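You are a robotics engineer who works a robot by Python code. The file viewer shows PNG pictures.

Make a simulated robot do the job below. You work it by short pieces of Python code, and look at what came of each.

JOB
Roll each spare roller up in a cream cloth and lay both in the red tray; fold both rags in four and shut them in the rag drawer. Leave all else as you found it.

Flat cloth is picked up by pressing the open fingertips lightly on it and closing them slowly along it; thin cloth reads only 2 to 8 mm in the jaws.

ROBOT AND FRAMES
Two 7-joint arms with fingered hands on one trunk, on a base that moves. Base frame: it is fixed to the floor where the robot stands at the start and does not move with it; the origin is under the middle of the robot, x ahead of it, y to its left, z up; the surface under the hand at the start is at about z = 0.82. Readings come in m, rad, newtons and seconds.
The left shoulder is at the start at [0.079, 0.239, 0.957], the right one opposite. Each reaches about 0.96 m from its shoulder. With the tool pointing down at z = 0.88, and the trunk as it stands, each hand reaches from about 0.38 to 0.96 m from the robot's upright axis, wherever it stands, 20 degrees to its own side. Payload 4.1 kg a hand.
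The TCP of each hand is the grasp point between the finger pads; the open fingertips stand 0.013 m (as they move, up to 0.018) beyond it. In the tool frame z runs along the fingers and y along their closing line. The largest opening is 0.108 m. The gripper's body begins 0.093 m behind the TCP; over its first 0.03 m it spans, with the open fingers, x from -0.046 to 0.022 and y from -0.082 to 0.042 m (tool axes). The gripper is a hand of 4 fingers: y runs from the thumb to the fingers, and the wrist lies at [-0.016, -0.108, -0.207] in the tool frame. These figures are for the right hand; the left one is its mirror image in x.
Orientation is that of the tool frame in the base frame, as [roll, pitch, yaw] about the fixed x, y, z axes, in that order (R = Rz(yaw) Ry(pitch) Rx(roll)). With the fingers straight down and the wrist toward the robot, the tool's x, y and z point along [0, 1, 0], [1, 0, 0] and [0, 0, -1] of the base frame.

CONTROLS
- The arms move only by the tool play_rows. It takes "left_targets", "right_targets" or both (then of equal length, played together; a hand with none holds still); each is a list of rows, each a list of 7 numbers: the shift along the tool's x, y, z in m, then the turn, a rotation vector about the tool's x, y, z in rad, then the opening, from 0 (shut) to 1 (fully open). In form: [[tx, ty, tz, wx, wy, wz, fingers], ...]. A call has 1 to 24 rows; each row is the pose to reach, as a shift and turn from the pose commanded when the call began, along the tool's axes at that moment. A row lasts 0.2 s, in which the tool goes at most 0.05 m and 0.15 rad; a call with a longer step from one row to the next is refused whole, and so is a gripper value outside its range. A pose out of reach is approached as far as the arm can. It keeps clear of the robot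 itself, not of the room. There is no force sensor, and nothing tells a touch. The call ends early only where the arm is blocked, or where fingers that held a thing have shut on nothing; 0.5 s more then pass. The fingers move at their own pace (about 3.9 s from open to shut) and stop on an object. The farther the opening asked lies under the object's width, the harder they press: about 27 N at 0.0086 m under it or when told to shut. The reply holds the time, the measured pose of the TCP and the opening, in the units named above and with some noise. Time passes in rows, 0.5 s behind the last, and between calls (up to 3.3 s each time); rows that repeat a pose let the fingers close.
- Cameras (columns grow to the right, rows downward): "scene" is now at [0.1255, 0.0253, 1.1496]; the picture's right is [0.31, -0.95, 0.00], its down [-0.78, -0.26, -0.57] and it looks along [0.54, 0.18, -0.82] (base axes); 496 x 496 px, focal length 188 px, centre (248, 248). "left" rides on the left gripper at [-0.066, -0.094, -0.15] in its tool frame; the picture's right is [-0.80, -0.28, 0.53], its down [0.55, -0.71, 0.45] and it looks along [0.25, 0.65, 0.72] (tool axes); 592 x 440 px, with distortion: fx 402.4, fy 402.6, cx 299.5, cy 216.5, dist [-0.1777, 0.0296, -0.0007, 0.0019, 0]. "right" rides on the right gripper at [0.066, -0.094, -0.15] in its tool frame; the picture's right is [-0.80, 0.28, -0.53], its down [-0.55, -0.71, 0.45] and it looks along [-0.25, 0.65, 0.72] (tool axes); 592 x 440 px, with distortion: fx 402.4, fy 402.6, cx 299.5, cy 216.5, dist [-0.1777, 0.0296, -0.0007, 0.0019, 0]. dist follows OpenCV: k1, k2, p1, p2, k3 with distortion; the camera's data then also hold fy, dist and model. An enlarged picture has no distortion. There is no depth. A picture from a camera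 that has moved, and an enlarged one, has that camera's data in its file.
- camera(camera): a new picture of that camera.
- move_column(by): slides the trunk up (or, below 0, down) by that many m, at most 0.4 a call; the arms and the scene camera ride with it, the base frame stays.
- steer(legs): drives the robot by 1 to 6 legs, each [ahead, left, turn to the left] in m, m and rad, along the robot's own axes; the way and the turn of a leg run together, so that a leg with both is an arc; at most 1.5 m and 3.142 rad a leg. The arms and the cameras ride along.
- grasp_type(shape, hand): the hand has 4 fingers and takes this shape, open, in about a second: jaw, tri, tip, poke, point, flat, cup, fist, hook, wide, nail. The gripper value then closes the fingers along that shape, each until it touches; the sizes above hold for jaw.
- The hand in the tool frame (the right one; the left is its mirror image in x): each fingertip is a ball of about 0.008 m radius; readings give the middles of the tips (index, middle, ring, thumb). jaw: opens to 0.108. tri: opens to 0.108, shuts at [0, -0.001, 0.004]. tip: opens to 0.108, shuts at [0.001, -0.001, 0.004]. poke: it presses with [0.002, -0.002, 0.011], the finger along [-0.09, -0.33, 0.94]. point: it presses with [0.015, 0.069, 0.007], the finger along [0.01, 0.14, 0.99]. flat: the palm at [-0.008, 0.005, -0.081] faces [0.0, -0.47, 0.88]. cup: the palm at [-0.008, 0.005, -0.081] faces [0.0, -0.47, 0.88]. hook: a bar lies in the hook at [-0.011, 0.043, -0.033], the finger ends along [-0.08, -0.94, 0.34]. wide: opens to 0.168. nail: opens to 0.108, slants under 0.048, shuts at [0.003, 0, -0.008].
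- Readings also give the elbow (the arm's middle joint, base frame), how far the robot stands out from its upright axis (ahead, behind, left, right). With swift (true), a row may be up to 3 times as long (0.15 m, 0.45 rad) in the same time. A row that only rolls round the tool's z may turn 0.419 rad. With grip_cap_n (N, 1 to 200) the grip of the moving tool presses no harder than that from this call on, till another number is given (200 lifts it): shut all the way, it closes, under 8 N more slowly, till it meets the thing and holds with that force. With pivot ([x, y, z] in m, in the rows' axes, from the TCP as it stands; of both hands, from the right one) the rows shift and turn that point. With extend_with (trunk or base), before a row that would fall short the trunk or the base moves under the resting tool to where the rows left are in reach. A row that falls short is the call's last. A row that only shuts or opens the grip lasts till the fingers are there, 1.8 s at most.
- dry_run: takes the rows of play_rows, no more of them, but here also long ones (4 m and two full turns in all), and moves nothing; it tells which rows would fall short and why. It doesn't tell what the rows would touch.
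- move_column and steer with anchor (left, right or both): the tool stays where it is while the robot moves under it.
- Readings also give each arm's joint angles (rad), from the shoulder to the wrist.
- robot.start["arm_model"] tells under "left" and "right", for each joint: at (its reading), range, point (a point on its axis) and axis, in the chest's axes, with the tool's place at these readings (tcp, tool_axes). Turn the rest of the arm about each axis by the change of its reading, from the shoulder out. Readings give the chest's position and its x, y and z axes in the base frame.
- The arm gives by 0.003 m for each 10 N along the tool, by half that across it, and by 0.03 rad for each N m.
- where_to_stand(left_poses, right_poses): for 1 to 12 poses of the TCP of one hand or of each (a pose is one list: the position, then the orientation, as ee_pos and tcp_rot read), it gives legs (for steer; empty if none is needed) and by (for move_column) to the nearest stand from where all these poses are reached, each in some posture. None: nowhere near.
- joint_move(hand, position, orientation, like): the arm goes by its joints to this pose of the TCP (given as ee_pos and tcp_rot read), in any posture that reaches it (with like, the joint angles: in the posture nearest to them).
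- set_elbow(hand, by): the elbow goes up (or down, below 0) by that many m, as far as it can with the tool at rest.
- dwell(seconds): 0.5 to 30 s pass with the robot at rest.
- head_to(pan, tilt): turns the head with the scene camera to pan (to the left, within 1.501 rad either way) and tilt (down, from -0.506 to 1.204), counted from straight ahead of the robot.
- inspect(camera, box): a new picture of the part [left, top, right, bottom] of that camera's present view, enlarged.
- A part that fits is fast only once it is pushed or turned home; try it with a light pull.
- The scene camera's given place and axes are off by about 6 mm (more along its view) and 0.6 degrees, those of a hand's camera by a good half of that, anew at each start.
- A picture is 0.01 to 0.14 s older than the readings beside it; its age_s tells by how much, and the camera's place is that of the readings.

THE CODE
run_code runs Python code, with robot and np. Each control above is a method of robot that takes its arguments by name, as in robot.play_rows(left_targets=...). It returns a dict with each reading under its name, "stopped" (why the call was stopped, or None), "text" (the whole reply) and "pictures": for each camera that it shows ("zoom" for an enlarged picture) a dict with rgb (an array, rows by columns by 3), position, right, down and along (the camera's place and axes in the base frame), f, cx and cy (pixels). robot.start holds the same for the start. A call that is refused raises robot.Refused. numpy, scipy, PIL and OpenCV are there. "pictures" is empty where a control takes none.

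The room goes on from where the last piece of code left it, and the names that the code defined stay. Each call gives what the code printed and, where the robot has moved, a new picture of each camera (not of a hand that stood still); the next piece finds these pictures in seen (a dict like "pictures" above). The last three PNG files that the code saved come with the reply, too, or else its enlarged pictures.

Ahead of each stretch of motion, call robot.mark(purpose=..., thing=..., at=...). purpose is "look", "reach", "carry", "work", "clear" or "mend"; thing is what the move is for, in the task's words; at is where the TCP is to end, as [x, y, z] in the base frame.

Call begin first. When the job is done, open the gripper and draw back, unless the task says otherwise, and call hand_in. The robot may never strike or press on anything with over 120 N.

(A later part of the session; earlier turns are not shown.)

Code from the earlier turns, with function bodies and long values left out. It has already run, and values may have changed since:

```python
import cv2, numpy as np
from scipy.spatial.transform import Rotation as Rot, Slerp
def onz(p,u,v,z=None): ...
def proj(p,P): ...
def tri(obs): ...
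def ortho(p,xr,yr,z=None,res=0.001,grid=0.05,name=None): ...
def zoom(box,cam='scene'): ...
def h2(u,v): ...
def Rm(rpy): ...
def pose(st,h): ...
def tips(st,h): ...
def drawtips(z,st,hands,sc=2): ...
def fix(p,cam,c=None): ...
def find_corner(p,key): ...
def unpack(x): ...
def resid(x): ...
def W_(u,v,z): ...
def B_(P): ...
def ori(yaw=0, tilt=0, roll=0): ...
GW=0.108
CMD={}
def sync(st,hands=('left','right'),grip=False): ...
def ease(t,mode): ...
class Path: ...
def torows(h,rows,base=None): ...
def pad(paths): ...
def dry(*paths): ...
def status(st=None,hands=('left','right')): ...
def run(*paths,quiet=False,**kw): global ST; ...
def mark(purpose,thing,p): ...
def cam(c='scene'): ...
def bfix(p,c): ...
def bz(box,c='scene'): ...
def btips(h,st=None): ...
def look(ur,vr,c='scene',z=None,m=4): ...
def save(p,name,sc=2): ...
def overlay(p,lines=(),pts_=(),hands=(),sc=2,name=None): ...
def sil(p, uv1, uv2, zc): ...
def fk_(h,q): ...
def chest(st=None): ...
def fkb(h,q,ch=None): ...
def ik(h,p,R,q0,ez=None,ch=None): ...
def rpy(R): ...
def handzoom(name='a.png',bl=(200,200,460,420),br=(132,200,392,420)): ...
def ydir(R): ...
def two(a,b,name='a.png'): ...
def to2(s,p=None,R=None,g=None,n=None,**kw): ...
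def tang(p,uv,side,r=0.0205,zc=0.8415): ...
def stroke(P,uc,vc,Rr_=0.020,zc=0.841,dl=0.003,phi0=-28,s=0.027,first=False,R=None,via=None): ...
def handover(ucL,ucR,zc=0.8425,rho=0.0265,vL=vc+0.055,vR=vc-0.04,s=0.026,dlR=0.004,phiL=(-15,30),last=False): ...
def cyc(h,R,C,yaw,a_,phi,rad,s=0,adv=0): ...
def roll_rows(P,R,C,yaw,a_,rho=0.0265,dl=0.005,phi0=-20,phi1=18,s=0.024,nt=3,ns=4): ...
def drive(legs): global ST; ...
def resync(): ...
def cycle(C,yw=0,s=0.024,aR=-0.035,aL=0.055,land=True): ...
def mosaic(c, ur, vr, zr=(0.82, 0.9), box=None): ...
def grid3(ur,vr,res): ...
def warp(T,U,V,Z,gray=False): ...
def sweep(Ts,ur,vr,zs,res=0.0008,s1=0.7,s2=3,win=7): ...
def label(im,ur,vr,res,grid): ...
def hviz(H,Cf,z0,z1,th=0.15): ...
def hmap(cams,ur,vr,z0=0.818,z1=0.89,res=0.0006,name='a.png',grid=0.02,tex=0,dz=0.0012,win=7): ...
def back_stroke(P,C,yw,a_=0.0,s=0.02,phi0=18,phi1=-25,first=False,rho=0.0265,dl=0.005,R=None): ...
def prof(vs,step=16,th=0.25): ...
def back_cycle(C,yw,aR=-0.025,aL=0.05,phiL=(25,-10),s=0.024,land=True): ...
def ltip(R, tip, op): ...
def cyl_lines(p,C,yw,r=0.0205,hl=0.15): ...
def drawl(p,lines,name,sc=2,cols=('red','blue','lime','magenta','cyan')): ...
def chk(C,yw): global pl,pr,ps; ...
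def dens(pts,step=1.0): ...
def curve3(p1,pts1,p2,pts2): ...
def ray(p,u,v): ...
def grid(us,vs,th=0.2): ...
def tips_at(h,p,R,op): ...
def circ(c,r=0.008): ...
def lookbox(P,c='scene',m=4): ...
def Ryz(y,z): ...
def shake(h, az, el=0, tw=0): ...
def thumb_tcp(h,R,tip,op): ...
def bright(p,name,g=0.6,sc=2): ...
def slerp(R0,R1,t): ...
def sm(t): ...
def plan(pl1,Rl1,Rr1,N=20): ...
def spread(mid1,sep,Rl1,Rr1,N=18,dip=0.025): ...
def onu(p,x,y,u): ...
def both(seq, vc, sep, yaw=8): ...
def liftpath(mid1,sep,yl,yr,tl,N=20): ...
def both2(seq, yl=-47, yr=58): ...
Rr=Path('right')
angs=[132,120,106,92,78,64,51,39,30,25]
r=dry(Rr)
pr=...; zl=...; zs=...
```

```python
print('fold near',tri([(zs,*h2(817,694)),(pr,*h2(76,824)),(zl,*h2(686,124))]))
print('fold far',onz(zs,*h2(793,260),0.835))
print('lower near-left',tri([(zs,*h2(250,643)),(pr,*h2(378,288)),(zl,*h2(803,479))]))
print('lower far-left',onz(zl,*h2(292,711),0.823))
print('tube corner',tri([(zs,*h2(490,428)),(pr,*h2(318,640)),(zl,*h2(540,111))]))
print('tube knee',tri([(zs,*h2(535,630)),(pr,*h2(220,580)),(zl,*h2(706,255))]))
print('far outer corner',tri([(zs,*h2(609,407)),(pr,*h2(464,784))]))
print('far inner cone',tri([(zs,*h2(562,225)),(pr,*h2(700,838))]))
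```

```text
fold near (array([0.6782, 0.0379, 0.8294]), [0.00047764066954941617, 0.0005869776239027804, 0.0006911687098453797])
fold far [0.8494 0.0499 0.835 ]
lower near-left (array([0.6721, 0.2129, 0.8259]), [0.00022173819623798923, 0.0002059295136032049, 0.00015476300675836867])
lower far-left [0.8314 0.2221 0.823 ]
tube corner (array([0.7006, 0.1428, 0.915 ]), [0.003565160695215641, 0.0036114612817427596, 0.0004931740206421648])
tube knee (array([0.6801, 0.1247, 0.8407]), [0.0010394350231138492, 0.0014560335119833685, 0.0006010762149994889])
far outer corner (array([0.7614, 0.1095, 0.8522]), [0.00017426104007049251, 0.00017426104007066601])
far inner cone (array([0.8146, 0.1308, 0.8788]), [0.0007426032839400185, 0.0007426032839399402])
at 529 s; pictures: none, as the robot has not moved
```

```python
Rr=Path('right')
p0,R0=CMD['right'][0].copy(),CMD['right'][1].copy()
th0=tips_at('right',p0,R0,0.0)[3]; print(th0)
for dv,dz,tl,op in [(0.002,-0.002,-31,0.004),(0.005,-0.004,-29,0.010),(0.008,-0.006,-26,0.016),(0.012,-0.008,-23,0.022),(0.016,-0.009,-20,0.028),(0.021,-0.010,-17,0.034),(0.027,-0.010,-14,0.040),(0.034,-0.009,-11,0.046),(0.041,-0.006,-9,0.050),(0.047,0.0,-7,0.050),(0.051,0.008,-6,0.050)]:
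    R=ori(89,tl); Rr.add(thumb_tcp('right',R,th0+[0,dv,dz],op),R,op/GW)
print(Rr.rows[-1][0], tips_at('right',Rr.rows[-4][0],Rr.rows[-4][1],0.046)); r=dry(Rr)
if r['text'].startswith('every'):
    mark('clear','blue rag',Rr.rows[-1][0]); run(Rr)
    pr=cam('right'); bright(pr,'r.png',0.7); print(btips('right'))
    zl=lookbox([(0.86,0.27,0.82),(0.86,0.0,0.82),(0.66,0.27,0.82),(0.66,0.0,0.82),(0.75,0.17,0.92)],'left'); bright(zl,'l.png',0.7)
    zs=lookbox([(0.88,0.27,0.82),(0.88,0.0,0.82),(0.64,0.27,0.82),(0.64,0.0,0.82)],'scene'); save(zs,'z.png',2)
```

```text
[0.7514 0.1567 0.8848]
[0.749  0.2408 0.8921] [[0.7408 0.2514 0.8623]
 [0.7598 0.2516 0.8627]
 [0.7778 0.2516 0.8667]
 [0.7511 0.1906 0.8756]]
11 rows; every row is in reach
right fingertips at the last pose, as now bent (base frame): [[0.753, 0.205, 0.888], [0.773, 0.201, 0.888], [0.789, 0.197, 0.891], [0.76, 0.192, 0.892]]
NOTE: ["right joints allow a turn about the tool's z of: [2.618, -0.698]"]
t 531.7 chest z 1.2975
right at [0.7489 0.241  0.8931] err mm [-0.1  0.2  1. ] rot [-0.005 -0.003  0.006] w 0.0483 q [1.269, 0.311, -1.388, 1.293, 1.538, -0.864, -0.422] elbow [ 0.56 -0.12  1.2 ]
[[0.7401 0.2742 0.8852]
 [0.7591 0.2731 0.8859]
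 [0.7765 0.2733 0.8888]
 [0.7518 0.2067 0.8936]]
at 532 s; pictures: scene, right, r.png, l.png, z.png
```

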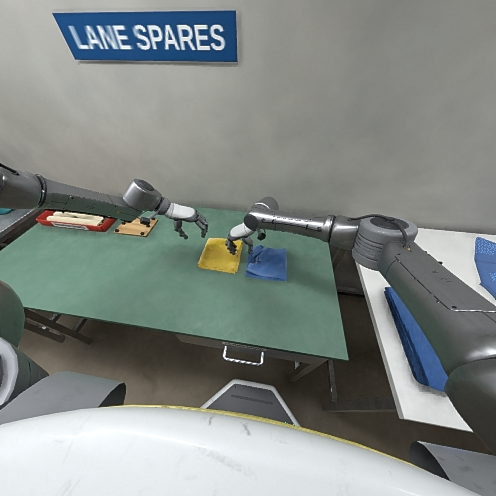

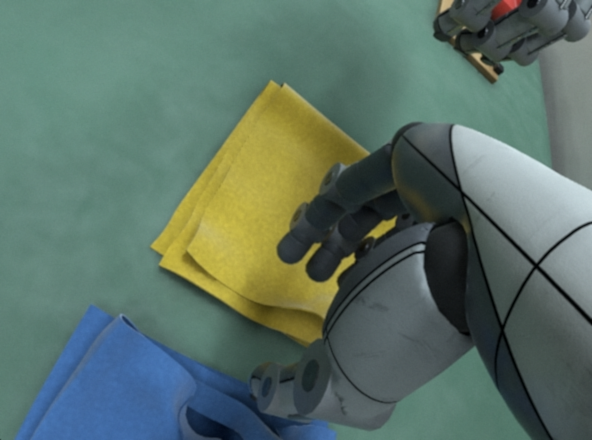

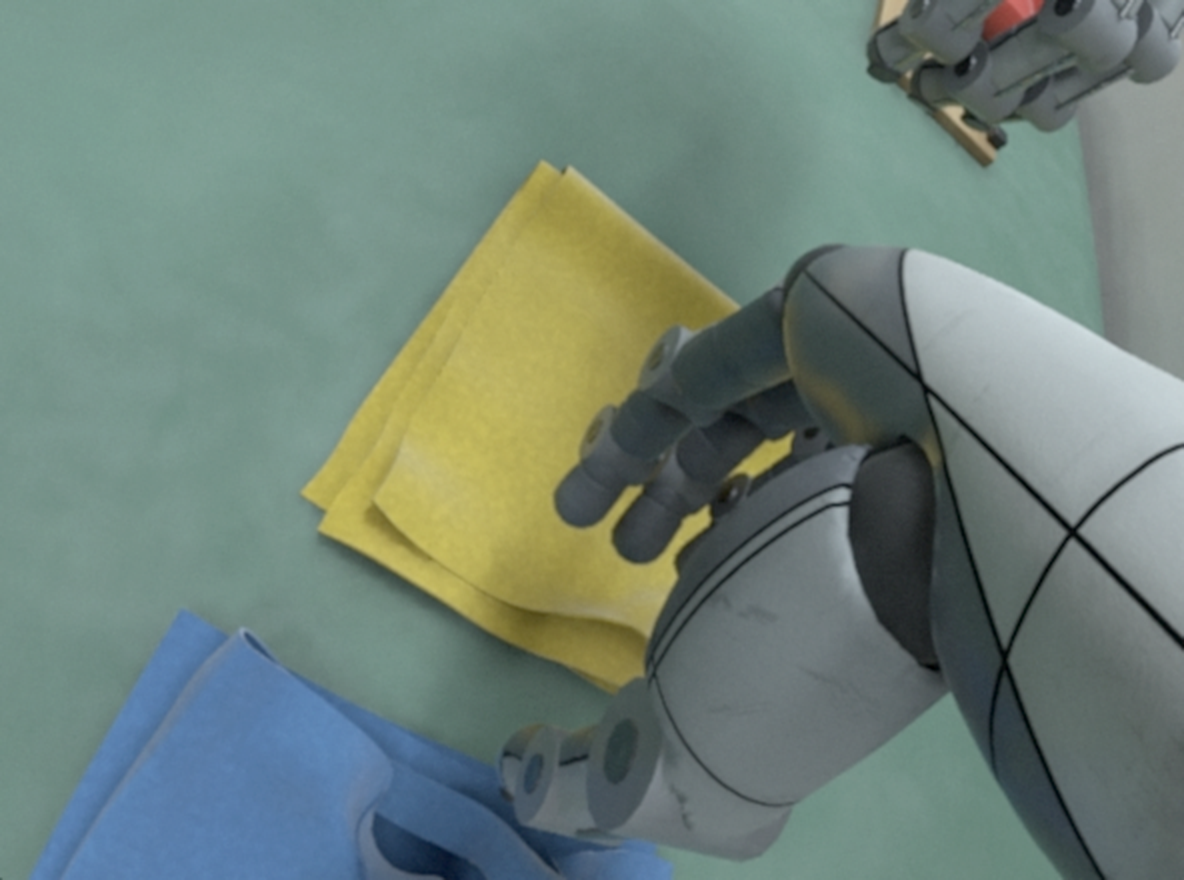

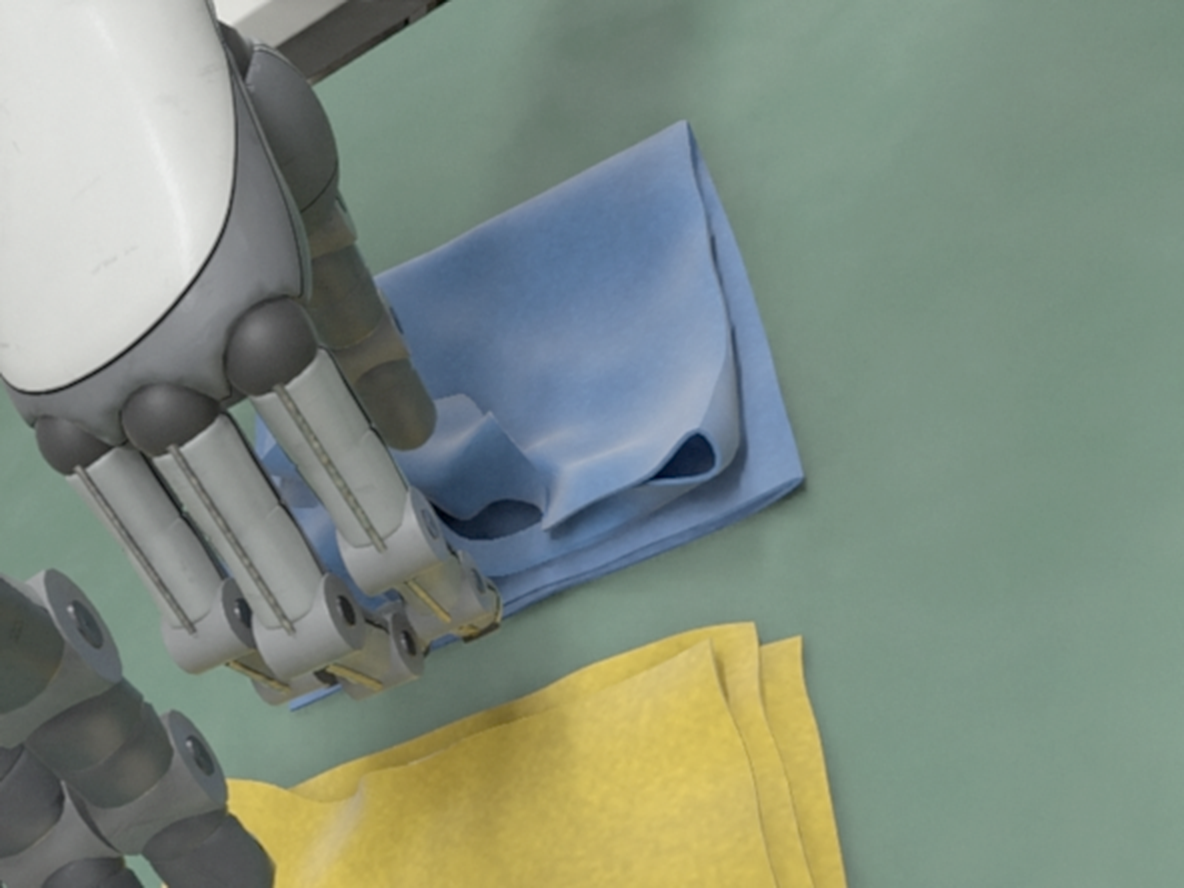

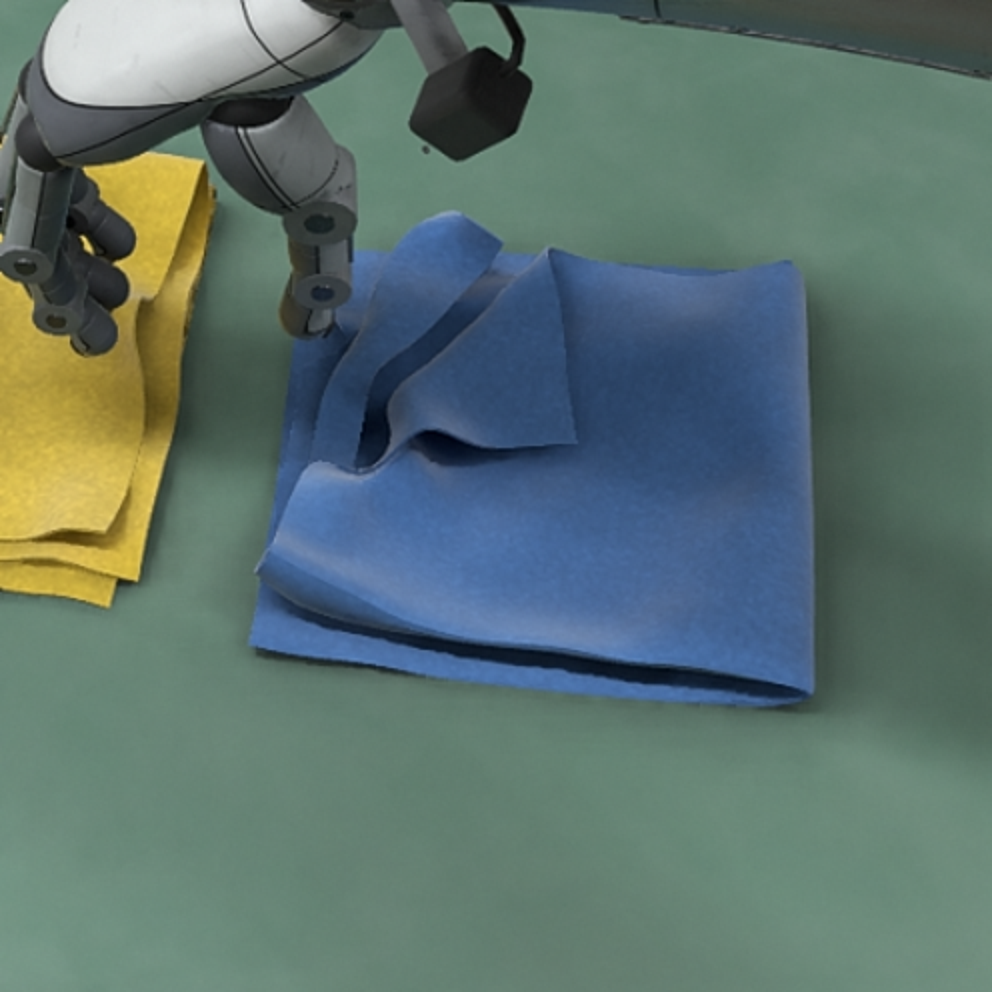

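```python
za=lookbox([(0.86,0.23,0.83),(0.86,0.08,0.83),(0.73,0.23,0.83),(0.73,0.08,0.83)],'scene'); bright(za,'z.png',0.75)
zb=lookbox([(0.84,0.21,0.83),(0.84,0.08,0.83),(0.73,0.21,0.83),(0.73,0.08,0.83)],'left'); bright(zb,'l.png',0.7)
ortho(za,(0.72,0.88),(0.07,0.24),z=0.838,res=0.0002,grid=0.02,name='o.png')
print('ear tip',tri([(zs,*h2(577,443)),(zl,*h2(466,395))]))
```

```text
ear tip (array([0.7651, 0.1181, 0.827 ]), [0.00034961159728077936, 0.00034961159728083774])
at 532 s; pictures: z.png, l.png, o.png
```

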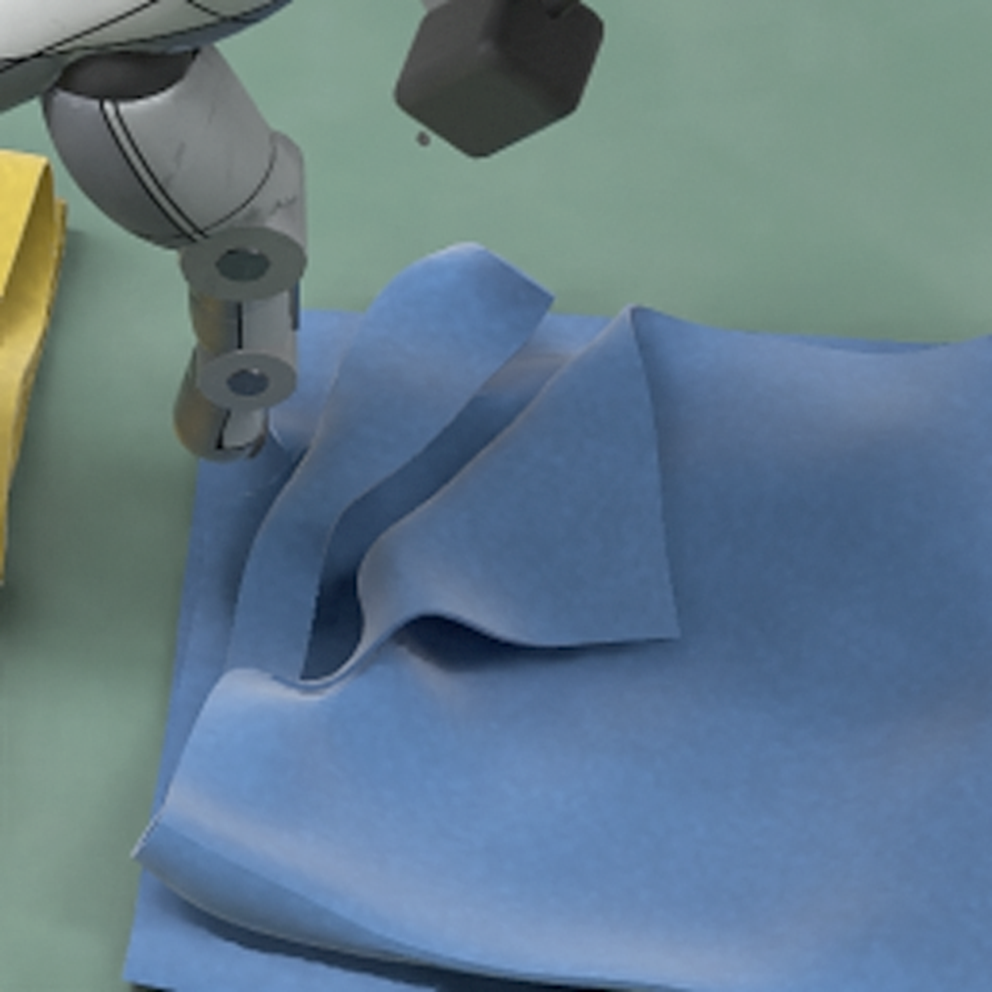

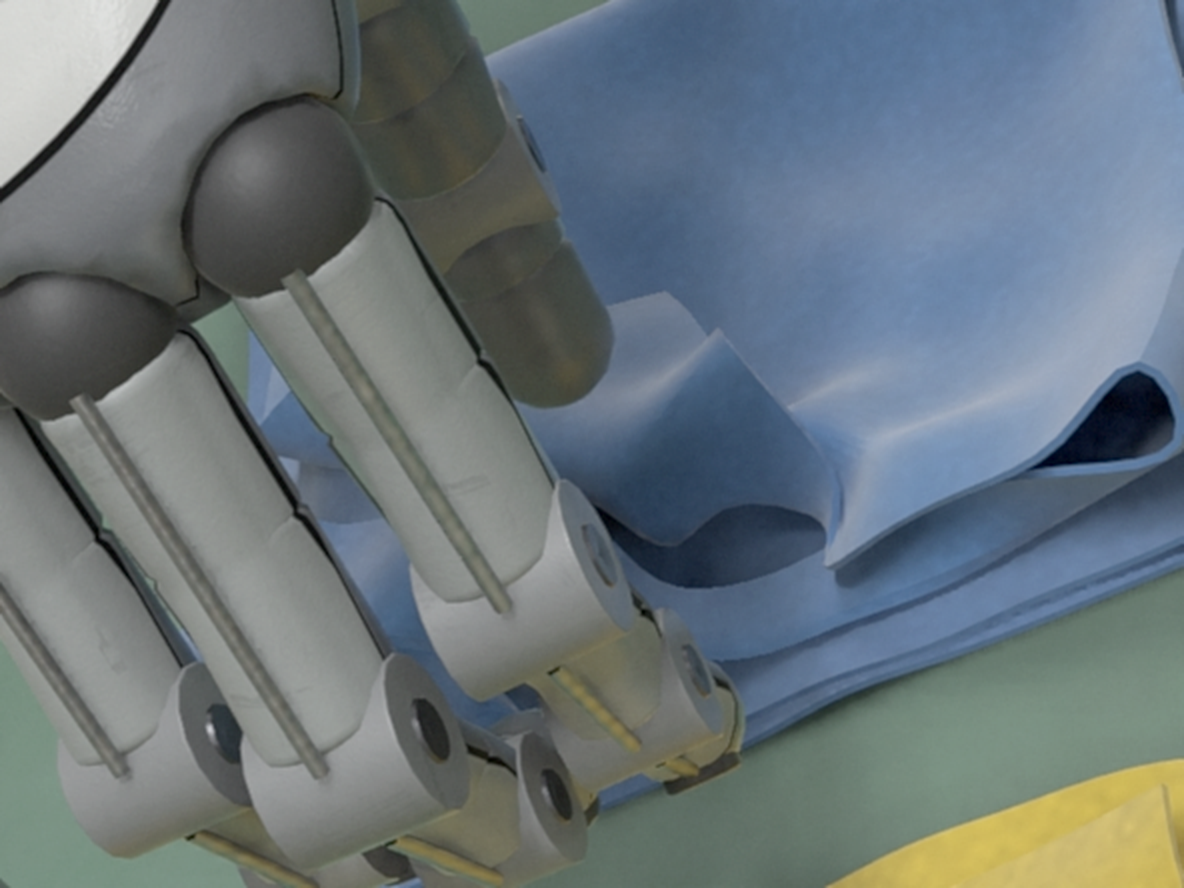

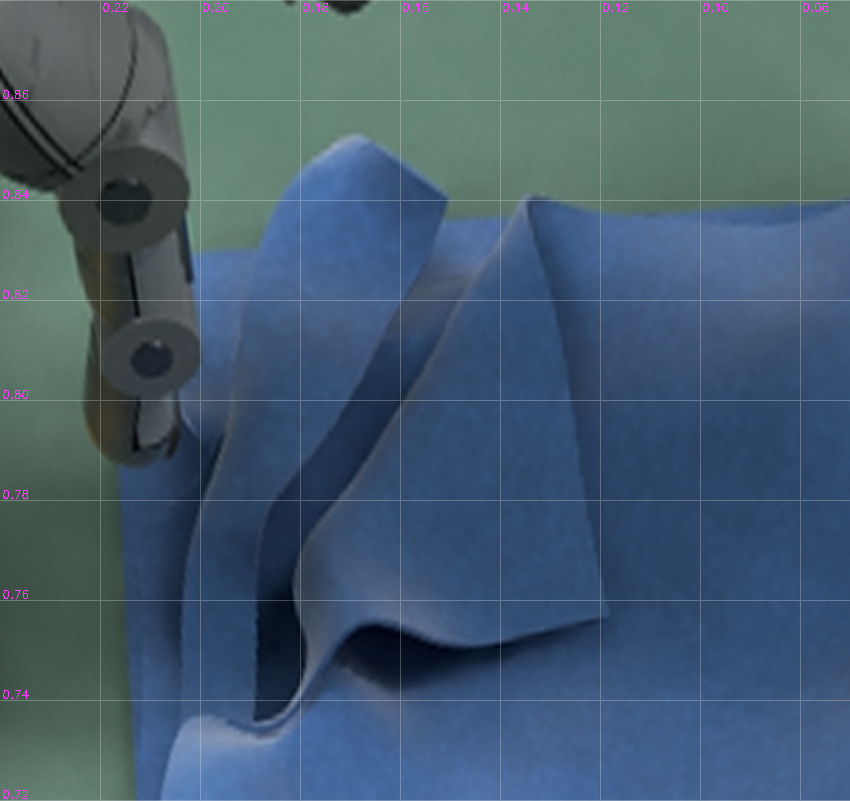

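```python
op=0.078; Rs=ori(62,21)
T=lambda u,v,z: thumb_tcp('right',Rs,(u,v,z),op)
Rr=Path('right').to(T(0.7665,0.124,0.846),Rs,op/GW,8,via=[T(0.755,0.15,0.885)],e='in')
dr=np.array([np.cos(np.radians(56)),np.sin(np.radians(56))])
for s,z in [(0.0,0.838),(0.001,0.834),(0.005,0.8335),(0.015,0.8335),(0.027,0.8335),(0.039,0.8335),(0.051,0.834),(0.063,0.835),(0.074,0.8375),(0.085,0.841),(0.096,0.846),(0.107,0.853),(0.115,0.864),(0.119,0.878)]:
    q=np.array([0.7685,0.127])+dr*s; Rr.add(T(q[0],q[1],z),Rs,op/GW)
print(tips_at('right',*Rr.rows[9][:2],op)); r=dry(Rr)
if r['text'].startswith('every'):
    mark('work','blue rag',Rr.rows[-1][0]); run(Rr)
    pr=cam('right'); bright(pr,'r.png',0.7); print(btips('right'))
    zl=lookbox([(0.86,0.27,0.82),(0.86,0.0,0.82),(0.66,0.27,0.82),(0.66,0.0,0.82),(0.75,0.17,0.92)],'left'); bright(zl,'l.png',0.7)
    zs=lookbox([(0.88,0.27,0.82),(0.88,0.0,0.82),(0.64,0.27,0.82),(0.64,0.0,0.82)],'scene'); save(zs,'z.png',2)
```

```text
[[0.7981 0.2125 0.8661]
 [0.815  0.2038 0.8667]
 [0.83   0.1937 0.8703]
 [0.7688 0.1281 0.8338]]
22 rows; every row is in reach
right fingertips at the last pose, as now bent (base frame): [[0.874, 0.246, 0.906], [0.89, 0.236, 0.906], [0.905, 0.225, 0.909], [0.852, 0.186, 0.883]]
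NOTE: ["right joints allow a turn about the tool's z of: [0.0, 0.0]"]
t 537.2 chest z 1.2967
right at [0.8504 0.2652 0.8978] err mm [-0.2 -0.7  0.3] rot [-0.003 -0.001  0.004] w 0.0782 q [1.107, 0.304, -1.29, 1.155, 1.243, -0.339, -0.075] elbow [ 0.54 -0.13  1.14]
[[0.8638 0.3092 0.9101]
 [0.8802 0.3001 0.9107]
 [0.8961 0.2916 0.9144]
 [0.8355 0.225  0.879 ]]
at 537 s; pictures: scene, right, r.png, l.png, z.png
```

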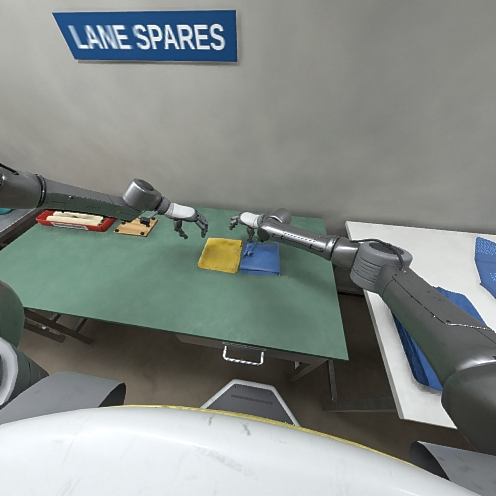

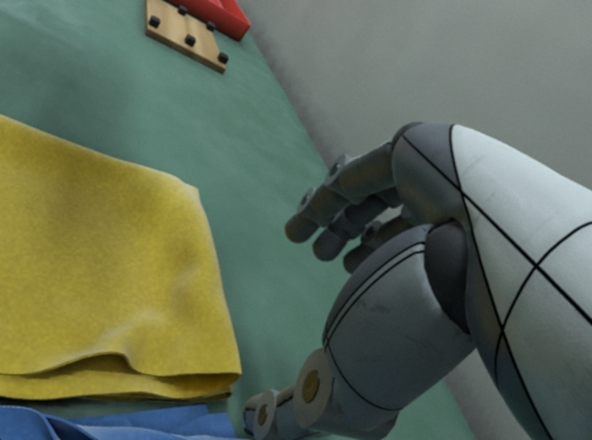

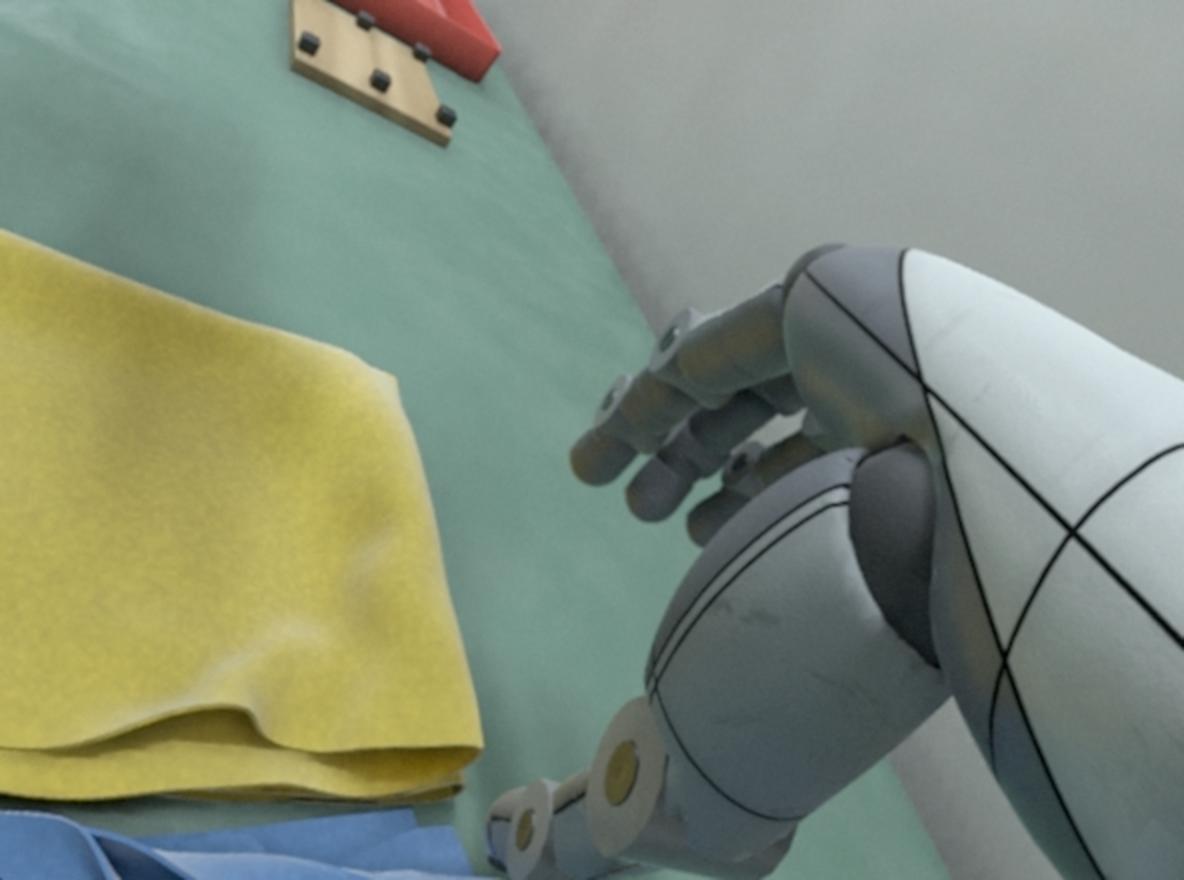

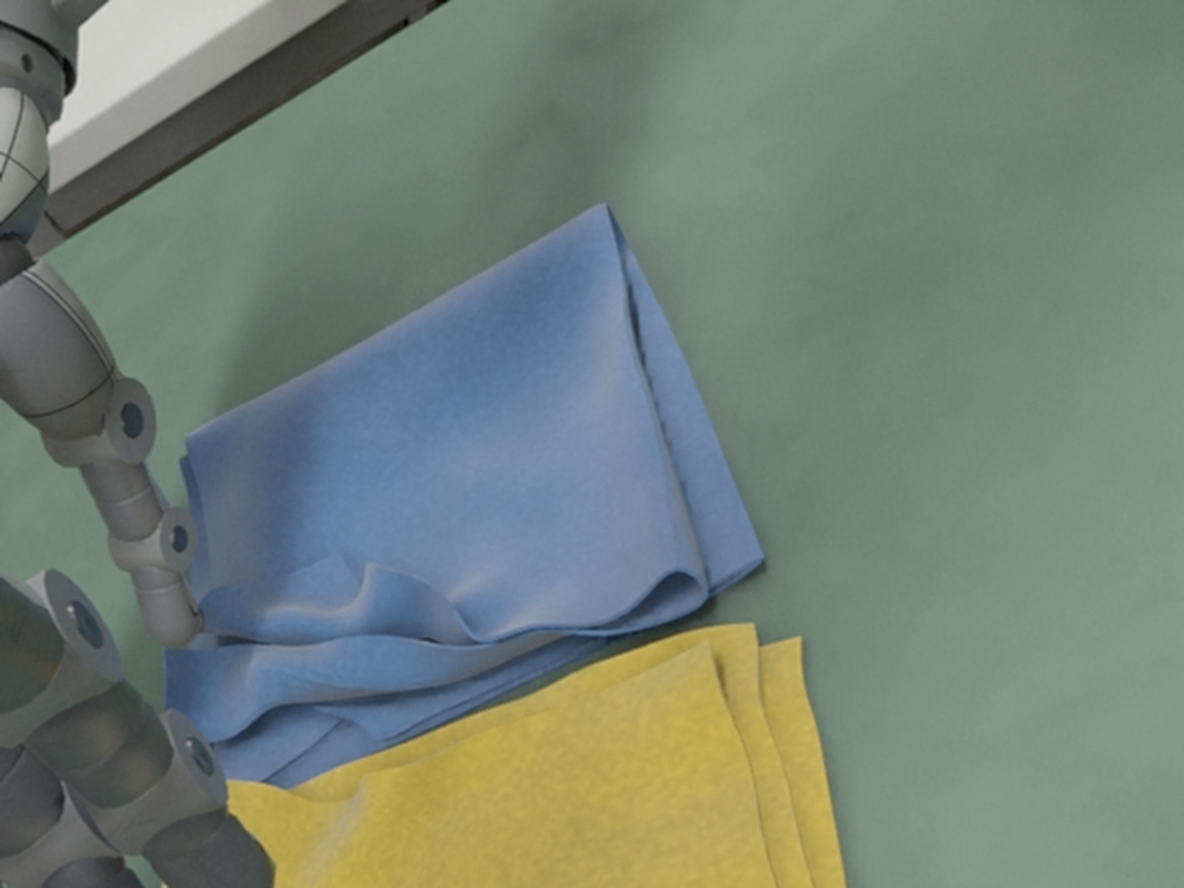

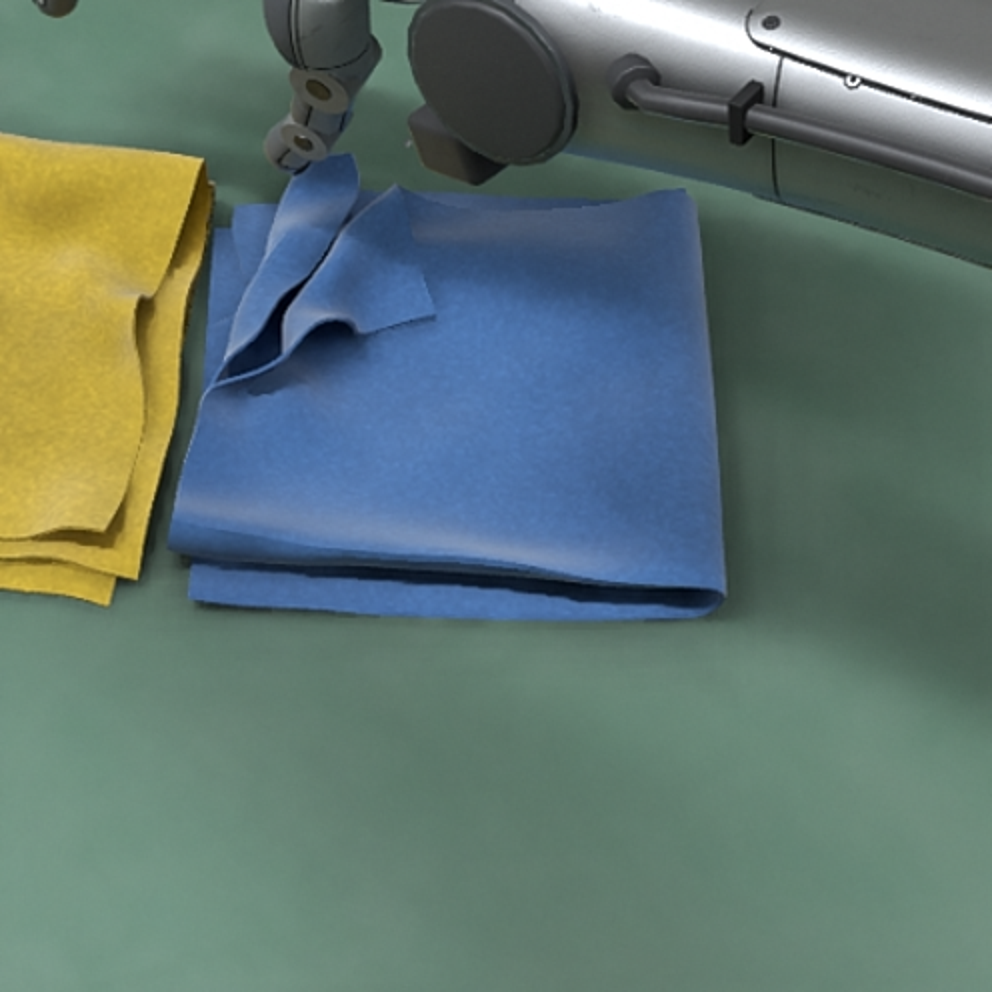

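```python
def dryposes(h,poses):
    rows=[(np.array(p,float),R,0.3) for p,R in poses]
    r=robot.dry_run(**{h+'_targets':torows(h,rows)}); return r['text']
ax=0.105
for z in (0.72,0.85):
    poses=[((0.5,0.40,0.97),ori(-90,0)),((0.36,0.3,z+0.05),ori(-90,0))]+[((ax+d,0.124,z),ori(-90,20)) for d in (0.30,0.27,0.24,0.21,0.18,0.15,0.12,0.09,0.06,0.03,0.0)]
    print(z,dryposes('left',poses)[:1500]); print()
```

```text
0.72 every row is in reach
left fingertips at the last pose, as now bent (base frame): [[0.102, 0.084, 0.728], [0.119, 0.082, 0.728], [0.138, 0.082, 0.732], [0.118, 0.148, 0.705]]

0.85 every row is in reach
left fingertips at the last pose, as now bent (base frame): [[0.101, 0.084, 0.858], [0.119, 0.082, 0.858], [0.137, 0.082, 0.862], [0.117, 0.148, 0.835]]
at 537 s; pictures: scene
```

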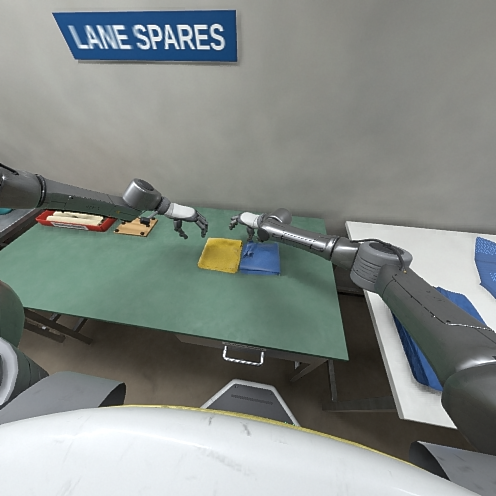

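```python
for z in (0.55,0.72,0.85,1.0):
    ds=(0.30,0.24,0.18,0.15,0.12,0.09,0.06,0.03,0.0,-0.03,-0.06,-0.09,-0.12,-0.16,-0.2)
    poses=[((0.5,0.40,0.97),ori(-90,0)),((0.36,0.3,z+0.05),ori(-90,0))]+[((ax+d,0.124,z),ori(-90,30)) for d in ds]
    print(z,dryposes('left',poses)[:900]); print()
```

```text
0.55 left hand would fall short: row 13, 14, 15, 16, 17 (row 13: the arm would meet the robot's body; short by 0.031 m and 0.0 rad; no clear posture reaches the last pose from here; it does with the base 0.1 m ahead and 0.0 to the left and the trunk moved by -0.15; with extend_with the robot looks for a place from which the rows are in reach)
left fingertips at the last pose, as now bent (base frame): [[-0.098, 0.098, 0.563], [-0.08, 0.096, 0.564], [-0.062, 0.097, 0.567], [-0.082, 0.157, 0.53]]

0.72 left hand would fall short: row 13, 14, 15, 16, 17 (row 13: the arm would meet the robot's body; short by 0.031 m and 0.0 rad; no clear posture reaches the last pose from here; it does with the base 0.1 m ahead and 0.0 to the left; with extend_with the robot looks for a place from which the rows are in reach)
left fingertips at the last pose, as now bent (base frame): [[-0.098, 0.098, 0.733], [-0.08, 0.096, 0.734], [-0.062, 0.097, 0.737], [-0.082, 0.157, 0.7]]

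0.85 left hand would fall short: row 13, 14, 15, 16, 17 (row 13: the arm would meet the robot's body; short by 0.032 m and 0.0 rad; no clear posture reaches the last pose from here; it does with the base 0.1 m ahead and 0.0 to the left; with extend_with the robot looks for a place from which the rows are in reach)
left fingertips at the last pose, as now bent (base frame): [[-0.098, 0.098, 0.863], [-0.08, 0.096, 0.864], [-0.062, 0.097, 0.867], [-0.082, 0.158, 0.83]]

1.0 left hand would fall short: row 2, 3, 5, 6, 7, 8, 9, 10, 11, 12, 13, 14, 15, 16, 17 (row 2: joint 4 at its end (1 is at the shoulder); short by 0.028 m and 0.0 rad; the last pose is in reach with the trunk moved by -0.6 m; with extend_with the robot looks for a place from which the rows are in reach)
left fingertips at the last pose, as now bent (base frame): [[-0.098, 0.098, 1.013], [-0.08, 0.096, 1.014], [-0.062, 0.097, 1.017], [-0.083, 0.158, 0.98]]
at 537 s; pictures: scene
```

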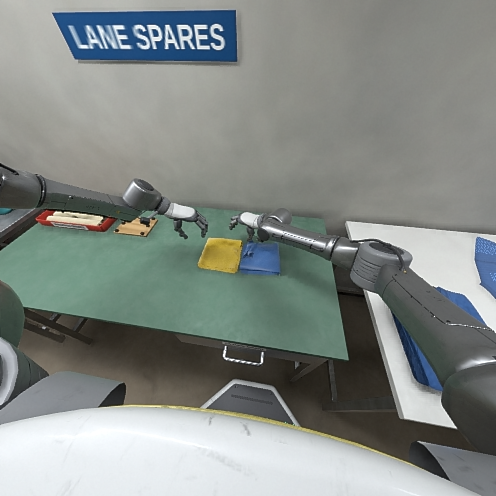

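```python
S0=np.array([0.105,0.124,1.297])
def test(h,S,poses):
    sh=np.array(S)-S0
    t=dryposes(h,[(np.array(p)-sh,R) for p,R in poses]); return t.split('\n')[0][:330]
def pull(h,yawr):
    s=1 if h=='right' else -1
    R=ori(0,35)@Rot.from_rotvec([0,np.radians(yawr),0]).as_matrix()
    return R
for a in (0,20,-20): 
    R=pull('right',a); print(a,(R@np.array([-0.016,-0.108,-0.207])).round(3))
for S in [(0.105,0.124,1.297),(0.03,0.19,1.297),(0.03,0.19,1.22),(0.0,0.22,1.2)]:
    print('--- stand',S)
    Rh=ori(0,30)
    P=[((0.6,0.1,0.95),ori(30,20)),((0.38,0.1,0.9),ori(10,25)),((0.35,0.15,0.78),Rh),((0.385,0.15,0.712),Rh)]+[((u,0.15,0.712),Rh) for u in (0.33,0.28,0.24,0.21,0.18,0.15,0.13)]
    print('pull R:',test('right',S,P))
    P=[((0.6,0.3,0.95),ori(-30,20)),((0.38,0.25,0.9),ori(-10,25)),((0.35,0.2,0.78),Rh),((0.385,0.2,0.712),Rh)]+[((u,0.2,0.712),Rh) for u in (0.33,0.28,0.24,0.21,0.18,0.15,0.13)]
    print('pull L:',test('left',S,P))
    P=[((0.787,0.085,0.83),ori(90,2)),((0.787,0.15,0.95),ori(90,2)),((0.72,0.15,1.04),ori(90,2)),((0.55,0.15,1.04),ori(90,5)),((0.40,0.15,1.04),ori(90,10)),((0.33,0.18,0.98),ori(90,20)),((0.31,0.2,0.88),ori(90,25)),((0.31,0.1,0.8),ori(90,15)),((0.31,0.02,0.70),ori(90,0))]
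    print('lay R:',test('right',S,P))
    P=[((0.772,0.41,0.83),ori(-90,2)),((0.772,0.35,0.95),ori(-90,2)),((0.72,0.35,1.04),ori(-90,2)),((0.55,0.3,1.04),ori(-90,5)),((0.40,0.22,1.04),ori(-90,10)),((0.33,0.18,0.98),ori(-90,20)),((0.31,0.16,0.88),ori(-90,25)),((0.31,0.25,0.8),ori(-90,15)),((0.31,0.335,0.70),ori(-90,0))]
    print('lay L:',test('left',S,P))
```

```text
0 [-0.207 -0.016  0.108]
20 [-0.197 -0.086  0.093]
-20 [-0.203  0.056  0.102]
--- stand (0.105, 0.124, 1.297)
pull R: right hand would fall short: row 2, 6, 7, 8, 9, 10, 11 (row 2: the arm would meet the robot's body; short by 0.023 m and 0.035 rad; no clear posture reaches the last pose from here; it does with the base -0.2 m ahead and 0.0 to the left; with extend_with the robot looks for a place from which the rows are in reach)
pull L: left hand would fall short: row 6, 7, 8, 9, 10, 11 (row 6: the arm would meet the robot's body; short by 0.028 m and 0.0 rad; no clear posture reaches the last pose from here; it does with the base -0.2 m ahead and 0.0 to the left; with extend_with the robot looks for a place from which the rows are in reach)
lay R: every row is in reach
lay L: every row is in reach
--- stand (0.03, 0.19, 1.297)
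pull R: right hand would fall short: row 8, 9, 10, 11 (row 8: the arm would meet the robot's body; short by 0.03 m and 0.0 rad; no clear posture reaches the last pose from here; it does with the base -0.1 m ahead and 0.0 to the left; it does with the tool turned by [0.035, 0.524, 0.0] rad about the base axes; with extend_with the robot 
pull L: left hand would fall short: row 8, 9, 10, 11 (row 8: the arm would meet the robot's body; short by 0.023 m and 0.0 rad; no clear posture reaches the last pose from here; it does with the base -0.141 m ahead and 0.141 to the left; it does with the tool turned by [0.035, 0.524, 0.0] rad about the base axes; with extend_with the ro
lay R: right hand would fall short: row 1, 5, 6, 7, 8 (row 1: the arm is stretched; short by 0.015 m and 0.035 rad; another posture of the arm reaches the last pose; with extend_with the robot looks for a place from which the rows are in reach)
lay L: left hand would fall short: row 1 (row 1: the arm is stretched; short by 0.008 m and 0.017 rad; another posture of the arm reaches the last pose; with extend_with the robot looks for a place from which the rows are in reach)
--- stand (0.03, 0.19, 1.22)
pull R: right hand would fall short: row 2, 3, 6, 8, 9, 10, 11 (row 2: joint 4 at its end (1 is at the shoulder); short by 0.121 m and 0.192 rad; no clear posture reaches the last pose from here; it does with the base -0.1 m ahead and 0.0 to the left; it does with the tool turned by [0.035, 0.524, 0.0] rad about the base axes; with exte
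pull L: left hand would fall short: row 2, 3, 8, 9, 10, 11 (row 2: joint 3, 4 at its end (1 is at the shoulder); short by 0.114 m and 0.175 rad; no clear posture reaches the last pose from here; it does with the base -0.141 m ahead and 0.141 to the left; with extend_with the robot looks for a place from which the rows are in reach)
lay R: every row is in reach
lay L: every row is in reach
--- stand (0.0, 0.22, 1.2)
pull R: right hand would fall short: row 2, 3, 9, 10, 11 (row 2: joint 3, 4 at its end (1 is at the shoulder); short by 0.1 m and 0.157 rad; no clear posture reaches the last pose from here; it does with the base -0.071 m ahead and 0.071 to the left; it does with the tool turned by [0.035, 0.524, 0.0] rad about the base axes; with exten
pull L: left hand would fall short: row 2, 3, 4, 5, 6, 7, 8, 9, 10, 11 (row 2: the arm would meet the other arm; short by 0.22 m and 0.349 rad; no clear posture reaches the last pose from here; it does with the base -0.1 m ahead and 0.0 to the left; it does with the tool turned by [-0.297, 0.384, -0.192] rad about the base axes; with ex
lay R: right hand would fall short: row 1, 5, 6, 7, 8, 9 (row 1: the arm is stretched; short by 0.011 m and 0.017 rad; another posture of the arm reaches the last pose; with extend_with the robot looks for a place from which the rows are in reach)
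lay L: every row is in reach
at 537 s; pictures: scene
```

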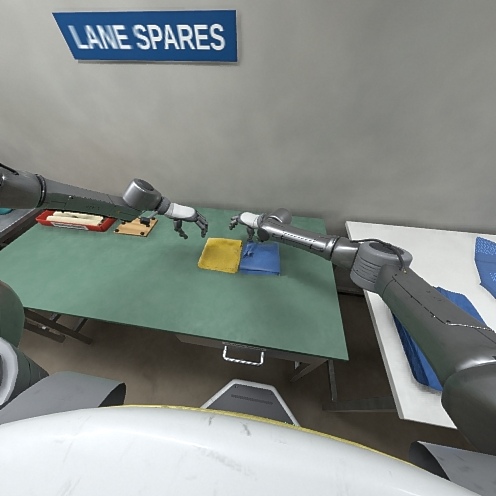

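```python
Rr=Path('right').to(np.array([0.68,0.0,0.94]),ori(25,25),0.4,10,via=[np.array([0.82,0.20,0.945])])
r=dry(Rr)
if r['text'].startswith('every'):
    mark('reach','rag drawer handle',(0.385,0.16,0.712)); run(Rr)
    zs=lookbox([(0.9,0.45,0.82),(0.9,0.03,0.82),(0.66,0.45,0.82),(0.66,0.03,0.82)],'scene'); save(zs,'z.png',2); zs_near=zs
    ortho(zs,(0.64,0.92),(0.0,0.48),z=0.83,res=0.0005,name='o.png')
    pl_near=cam('left'); pr_near=cam('right')
```

```text
10 rows; every row is in reach
right fingertips at the last pose, as now bent (base frame): [[0.717, -0.017, 0.957], [0.723, -0.035, 0.957], [0.729, -0.052, 0.96], [0.642, -0.062, 0.918]]
NOTE: ["right joints allow a turn about the tool's z of: [1.396, -5.585]"]
t 540.4 chest z 1.2974
right at [0.6798 0.0002 0.9405] err mm [-0.2  0.2  0.5] rot [-0.003  0.001  0.003] w 0.0439 q [0.239, 0.668, -0.759, 2.162, -0.012, -0.901, 0.756] elbow [ 0.29 -0.33  1.  ]
at 540 s; pictures: scene, right, z.png, o.png
```

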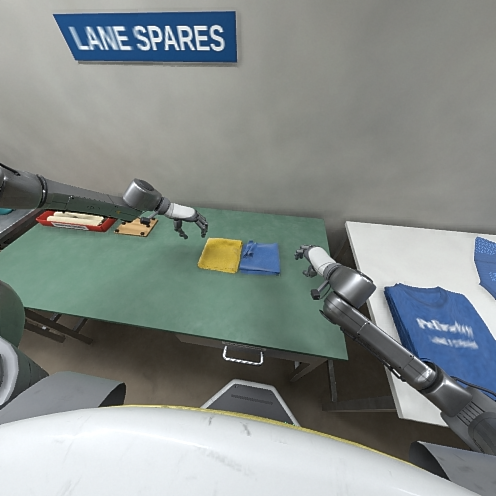

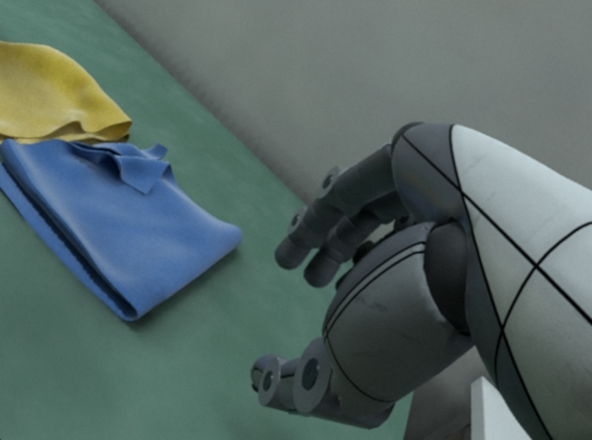

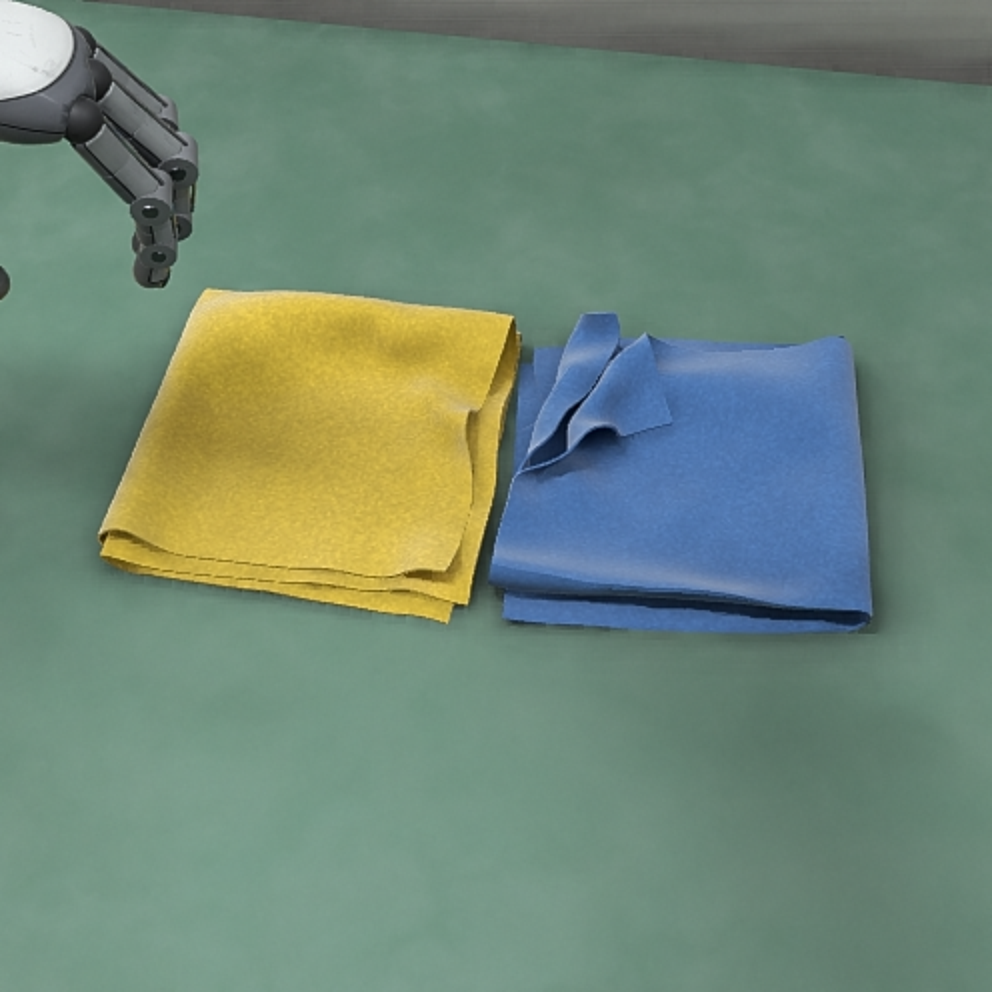

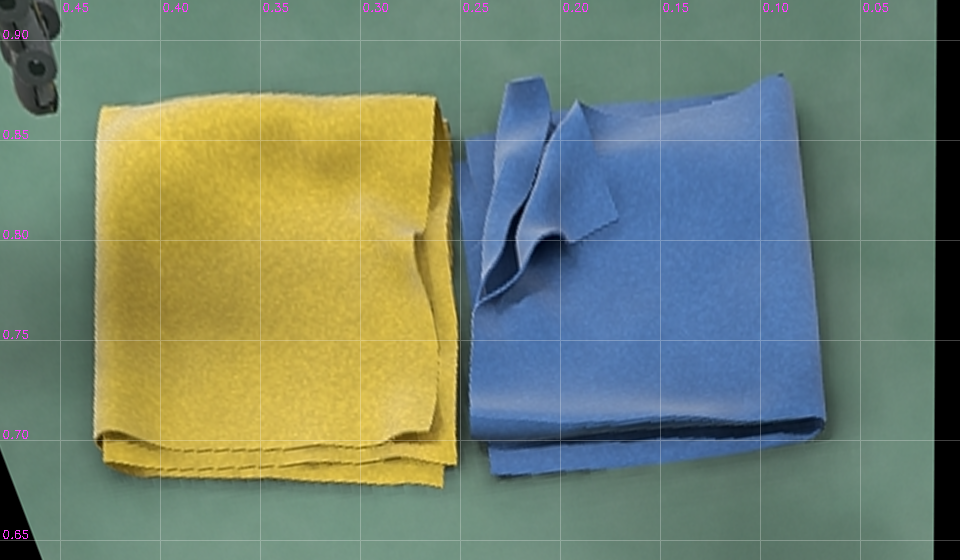

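```python
mark('reach','rag drawer handle',(0.385,0.16,0.712))
drive([[-0.205,0.055,0.003]]); resync()
ps=cam('scene'); save(ps,'s.png',2)
d3=lookbox([(0.41,0.27,0.80),(0.41,0.07,0.80),(0.35,0.27,0.66),(0.35,0.07,0.66)],'scene'); bright(d3,'d3.png',0.6)
d4=lookbox([(0.41,0.48,0.83),(0.41,-0.17,0.83),(0.41,0.48,0.62),(0.41,-0.17,0.62)],'scene'); bright(d4,'d4.png',0.6)
```

```text
None 542.8 [-0.109  0.18   0.   ] -0.056 [-0.1029  0.1815  1.2974]
left at [0.5252 0.4899 0.97  ] err mm [ 1.5 -1.2  0. ] rot [-0.002 -0.003 -0.001] w 0.0527 q [1.407, 1.236, -2.058, 1.487, -0.134, 0.583, 1.361] elbow [0.22 0.71 1.35]
right at [0.4687 0.0595 0.9403] err mm [ 1.6 -1.2  0.3] rot [-0.002  0.003  0.003] w 0.0439 q [0.239, 0.668, -0.757, 2.162, -0.01, -0.899, 0.756] elbow [ 0.08 -0.27  1.  ]
at 543 s; pictures: scene, right, left, s.png, d3.png, d4.png
```

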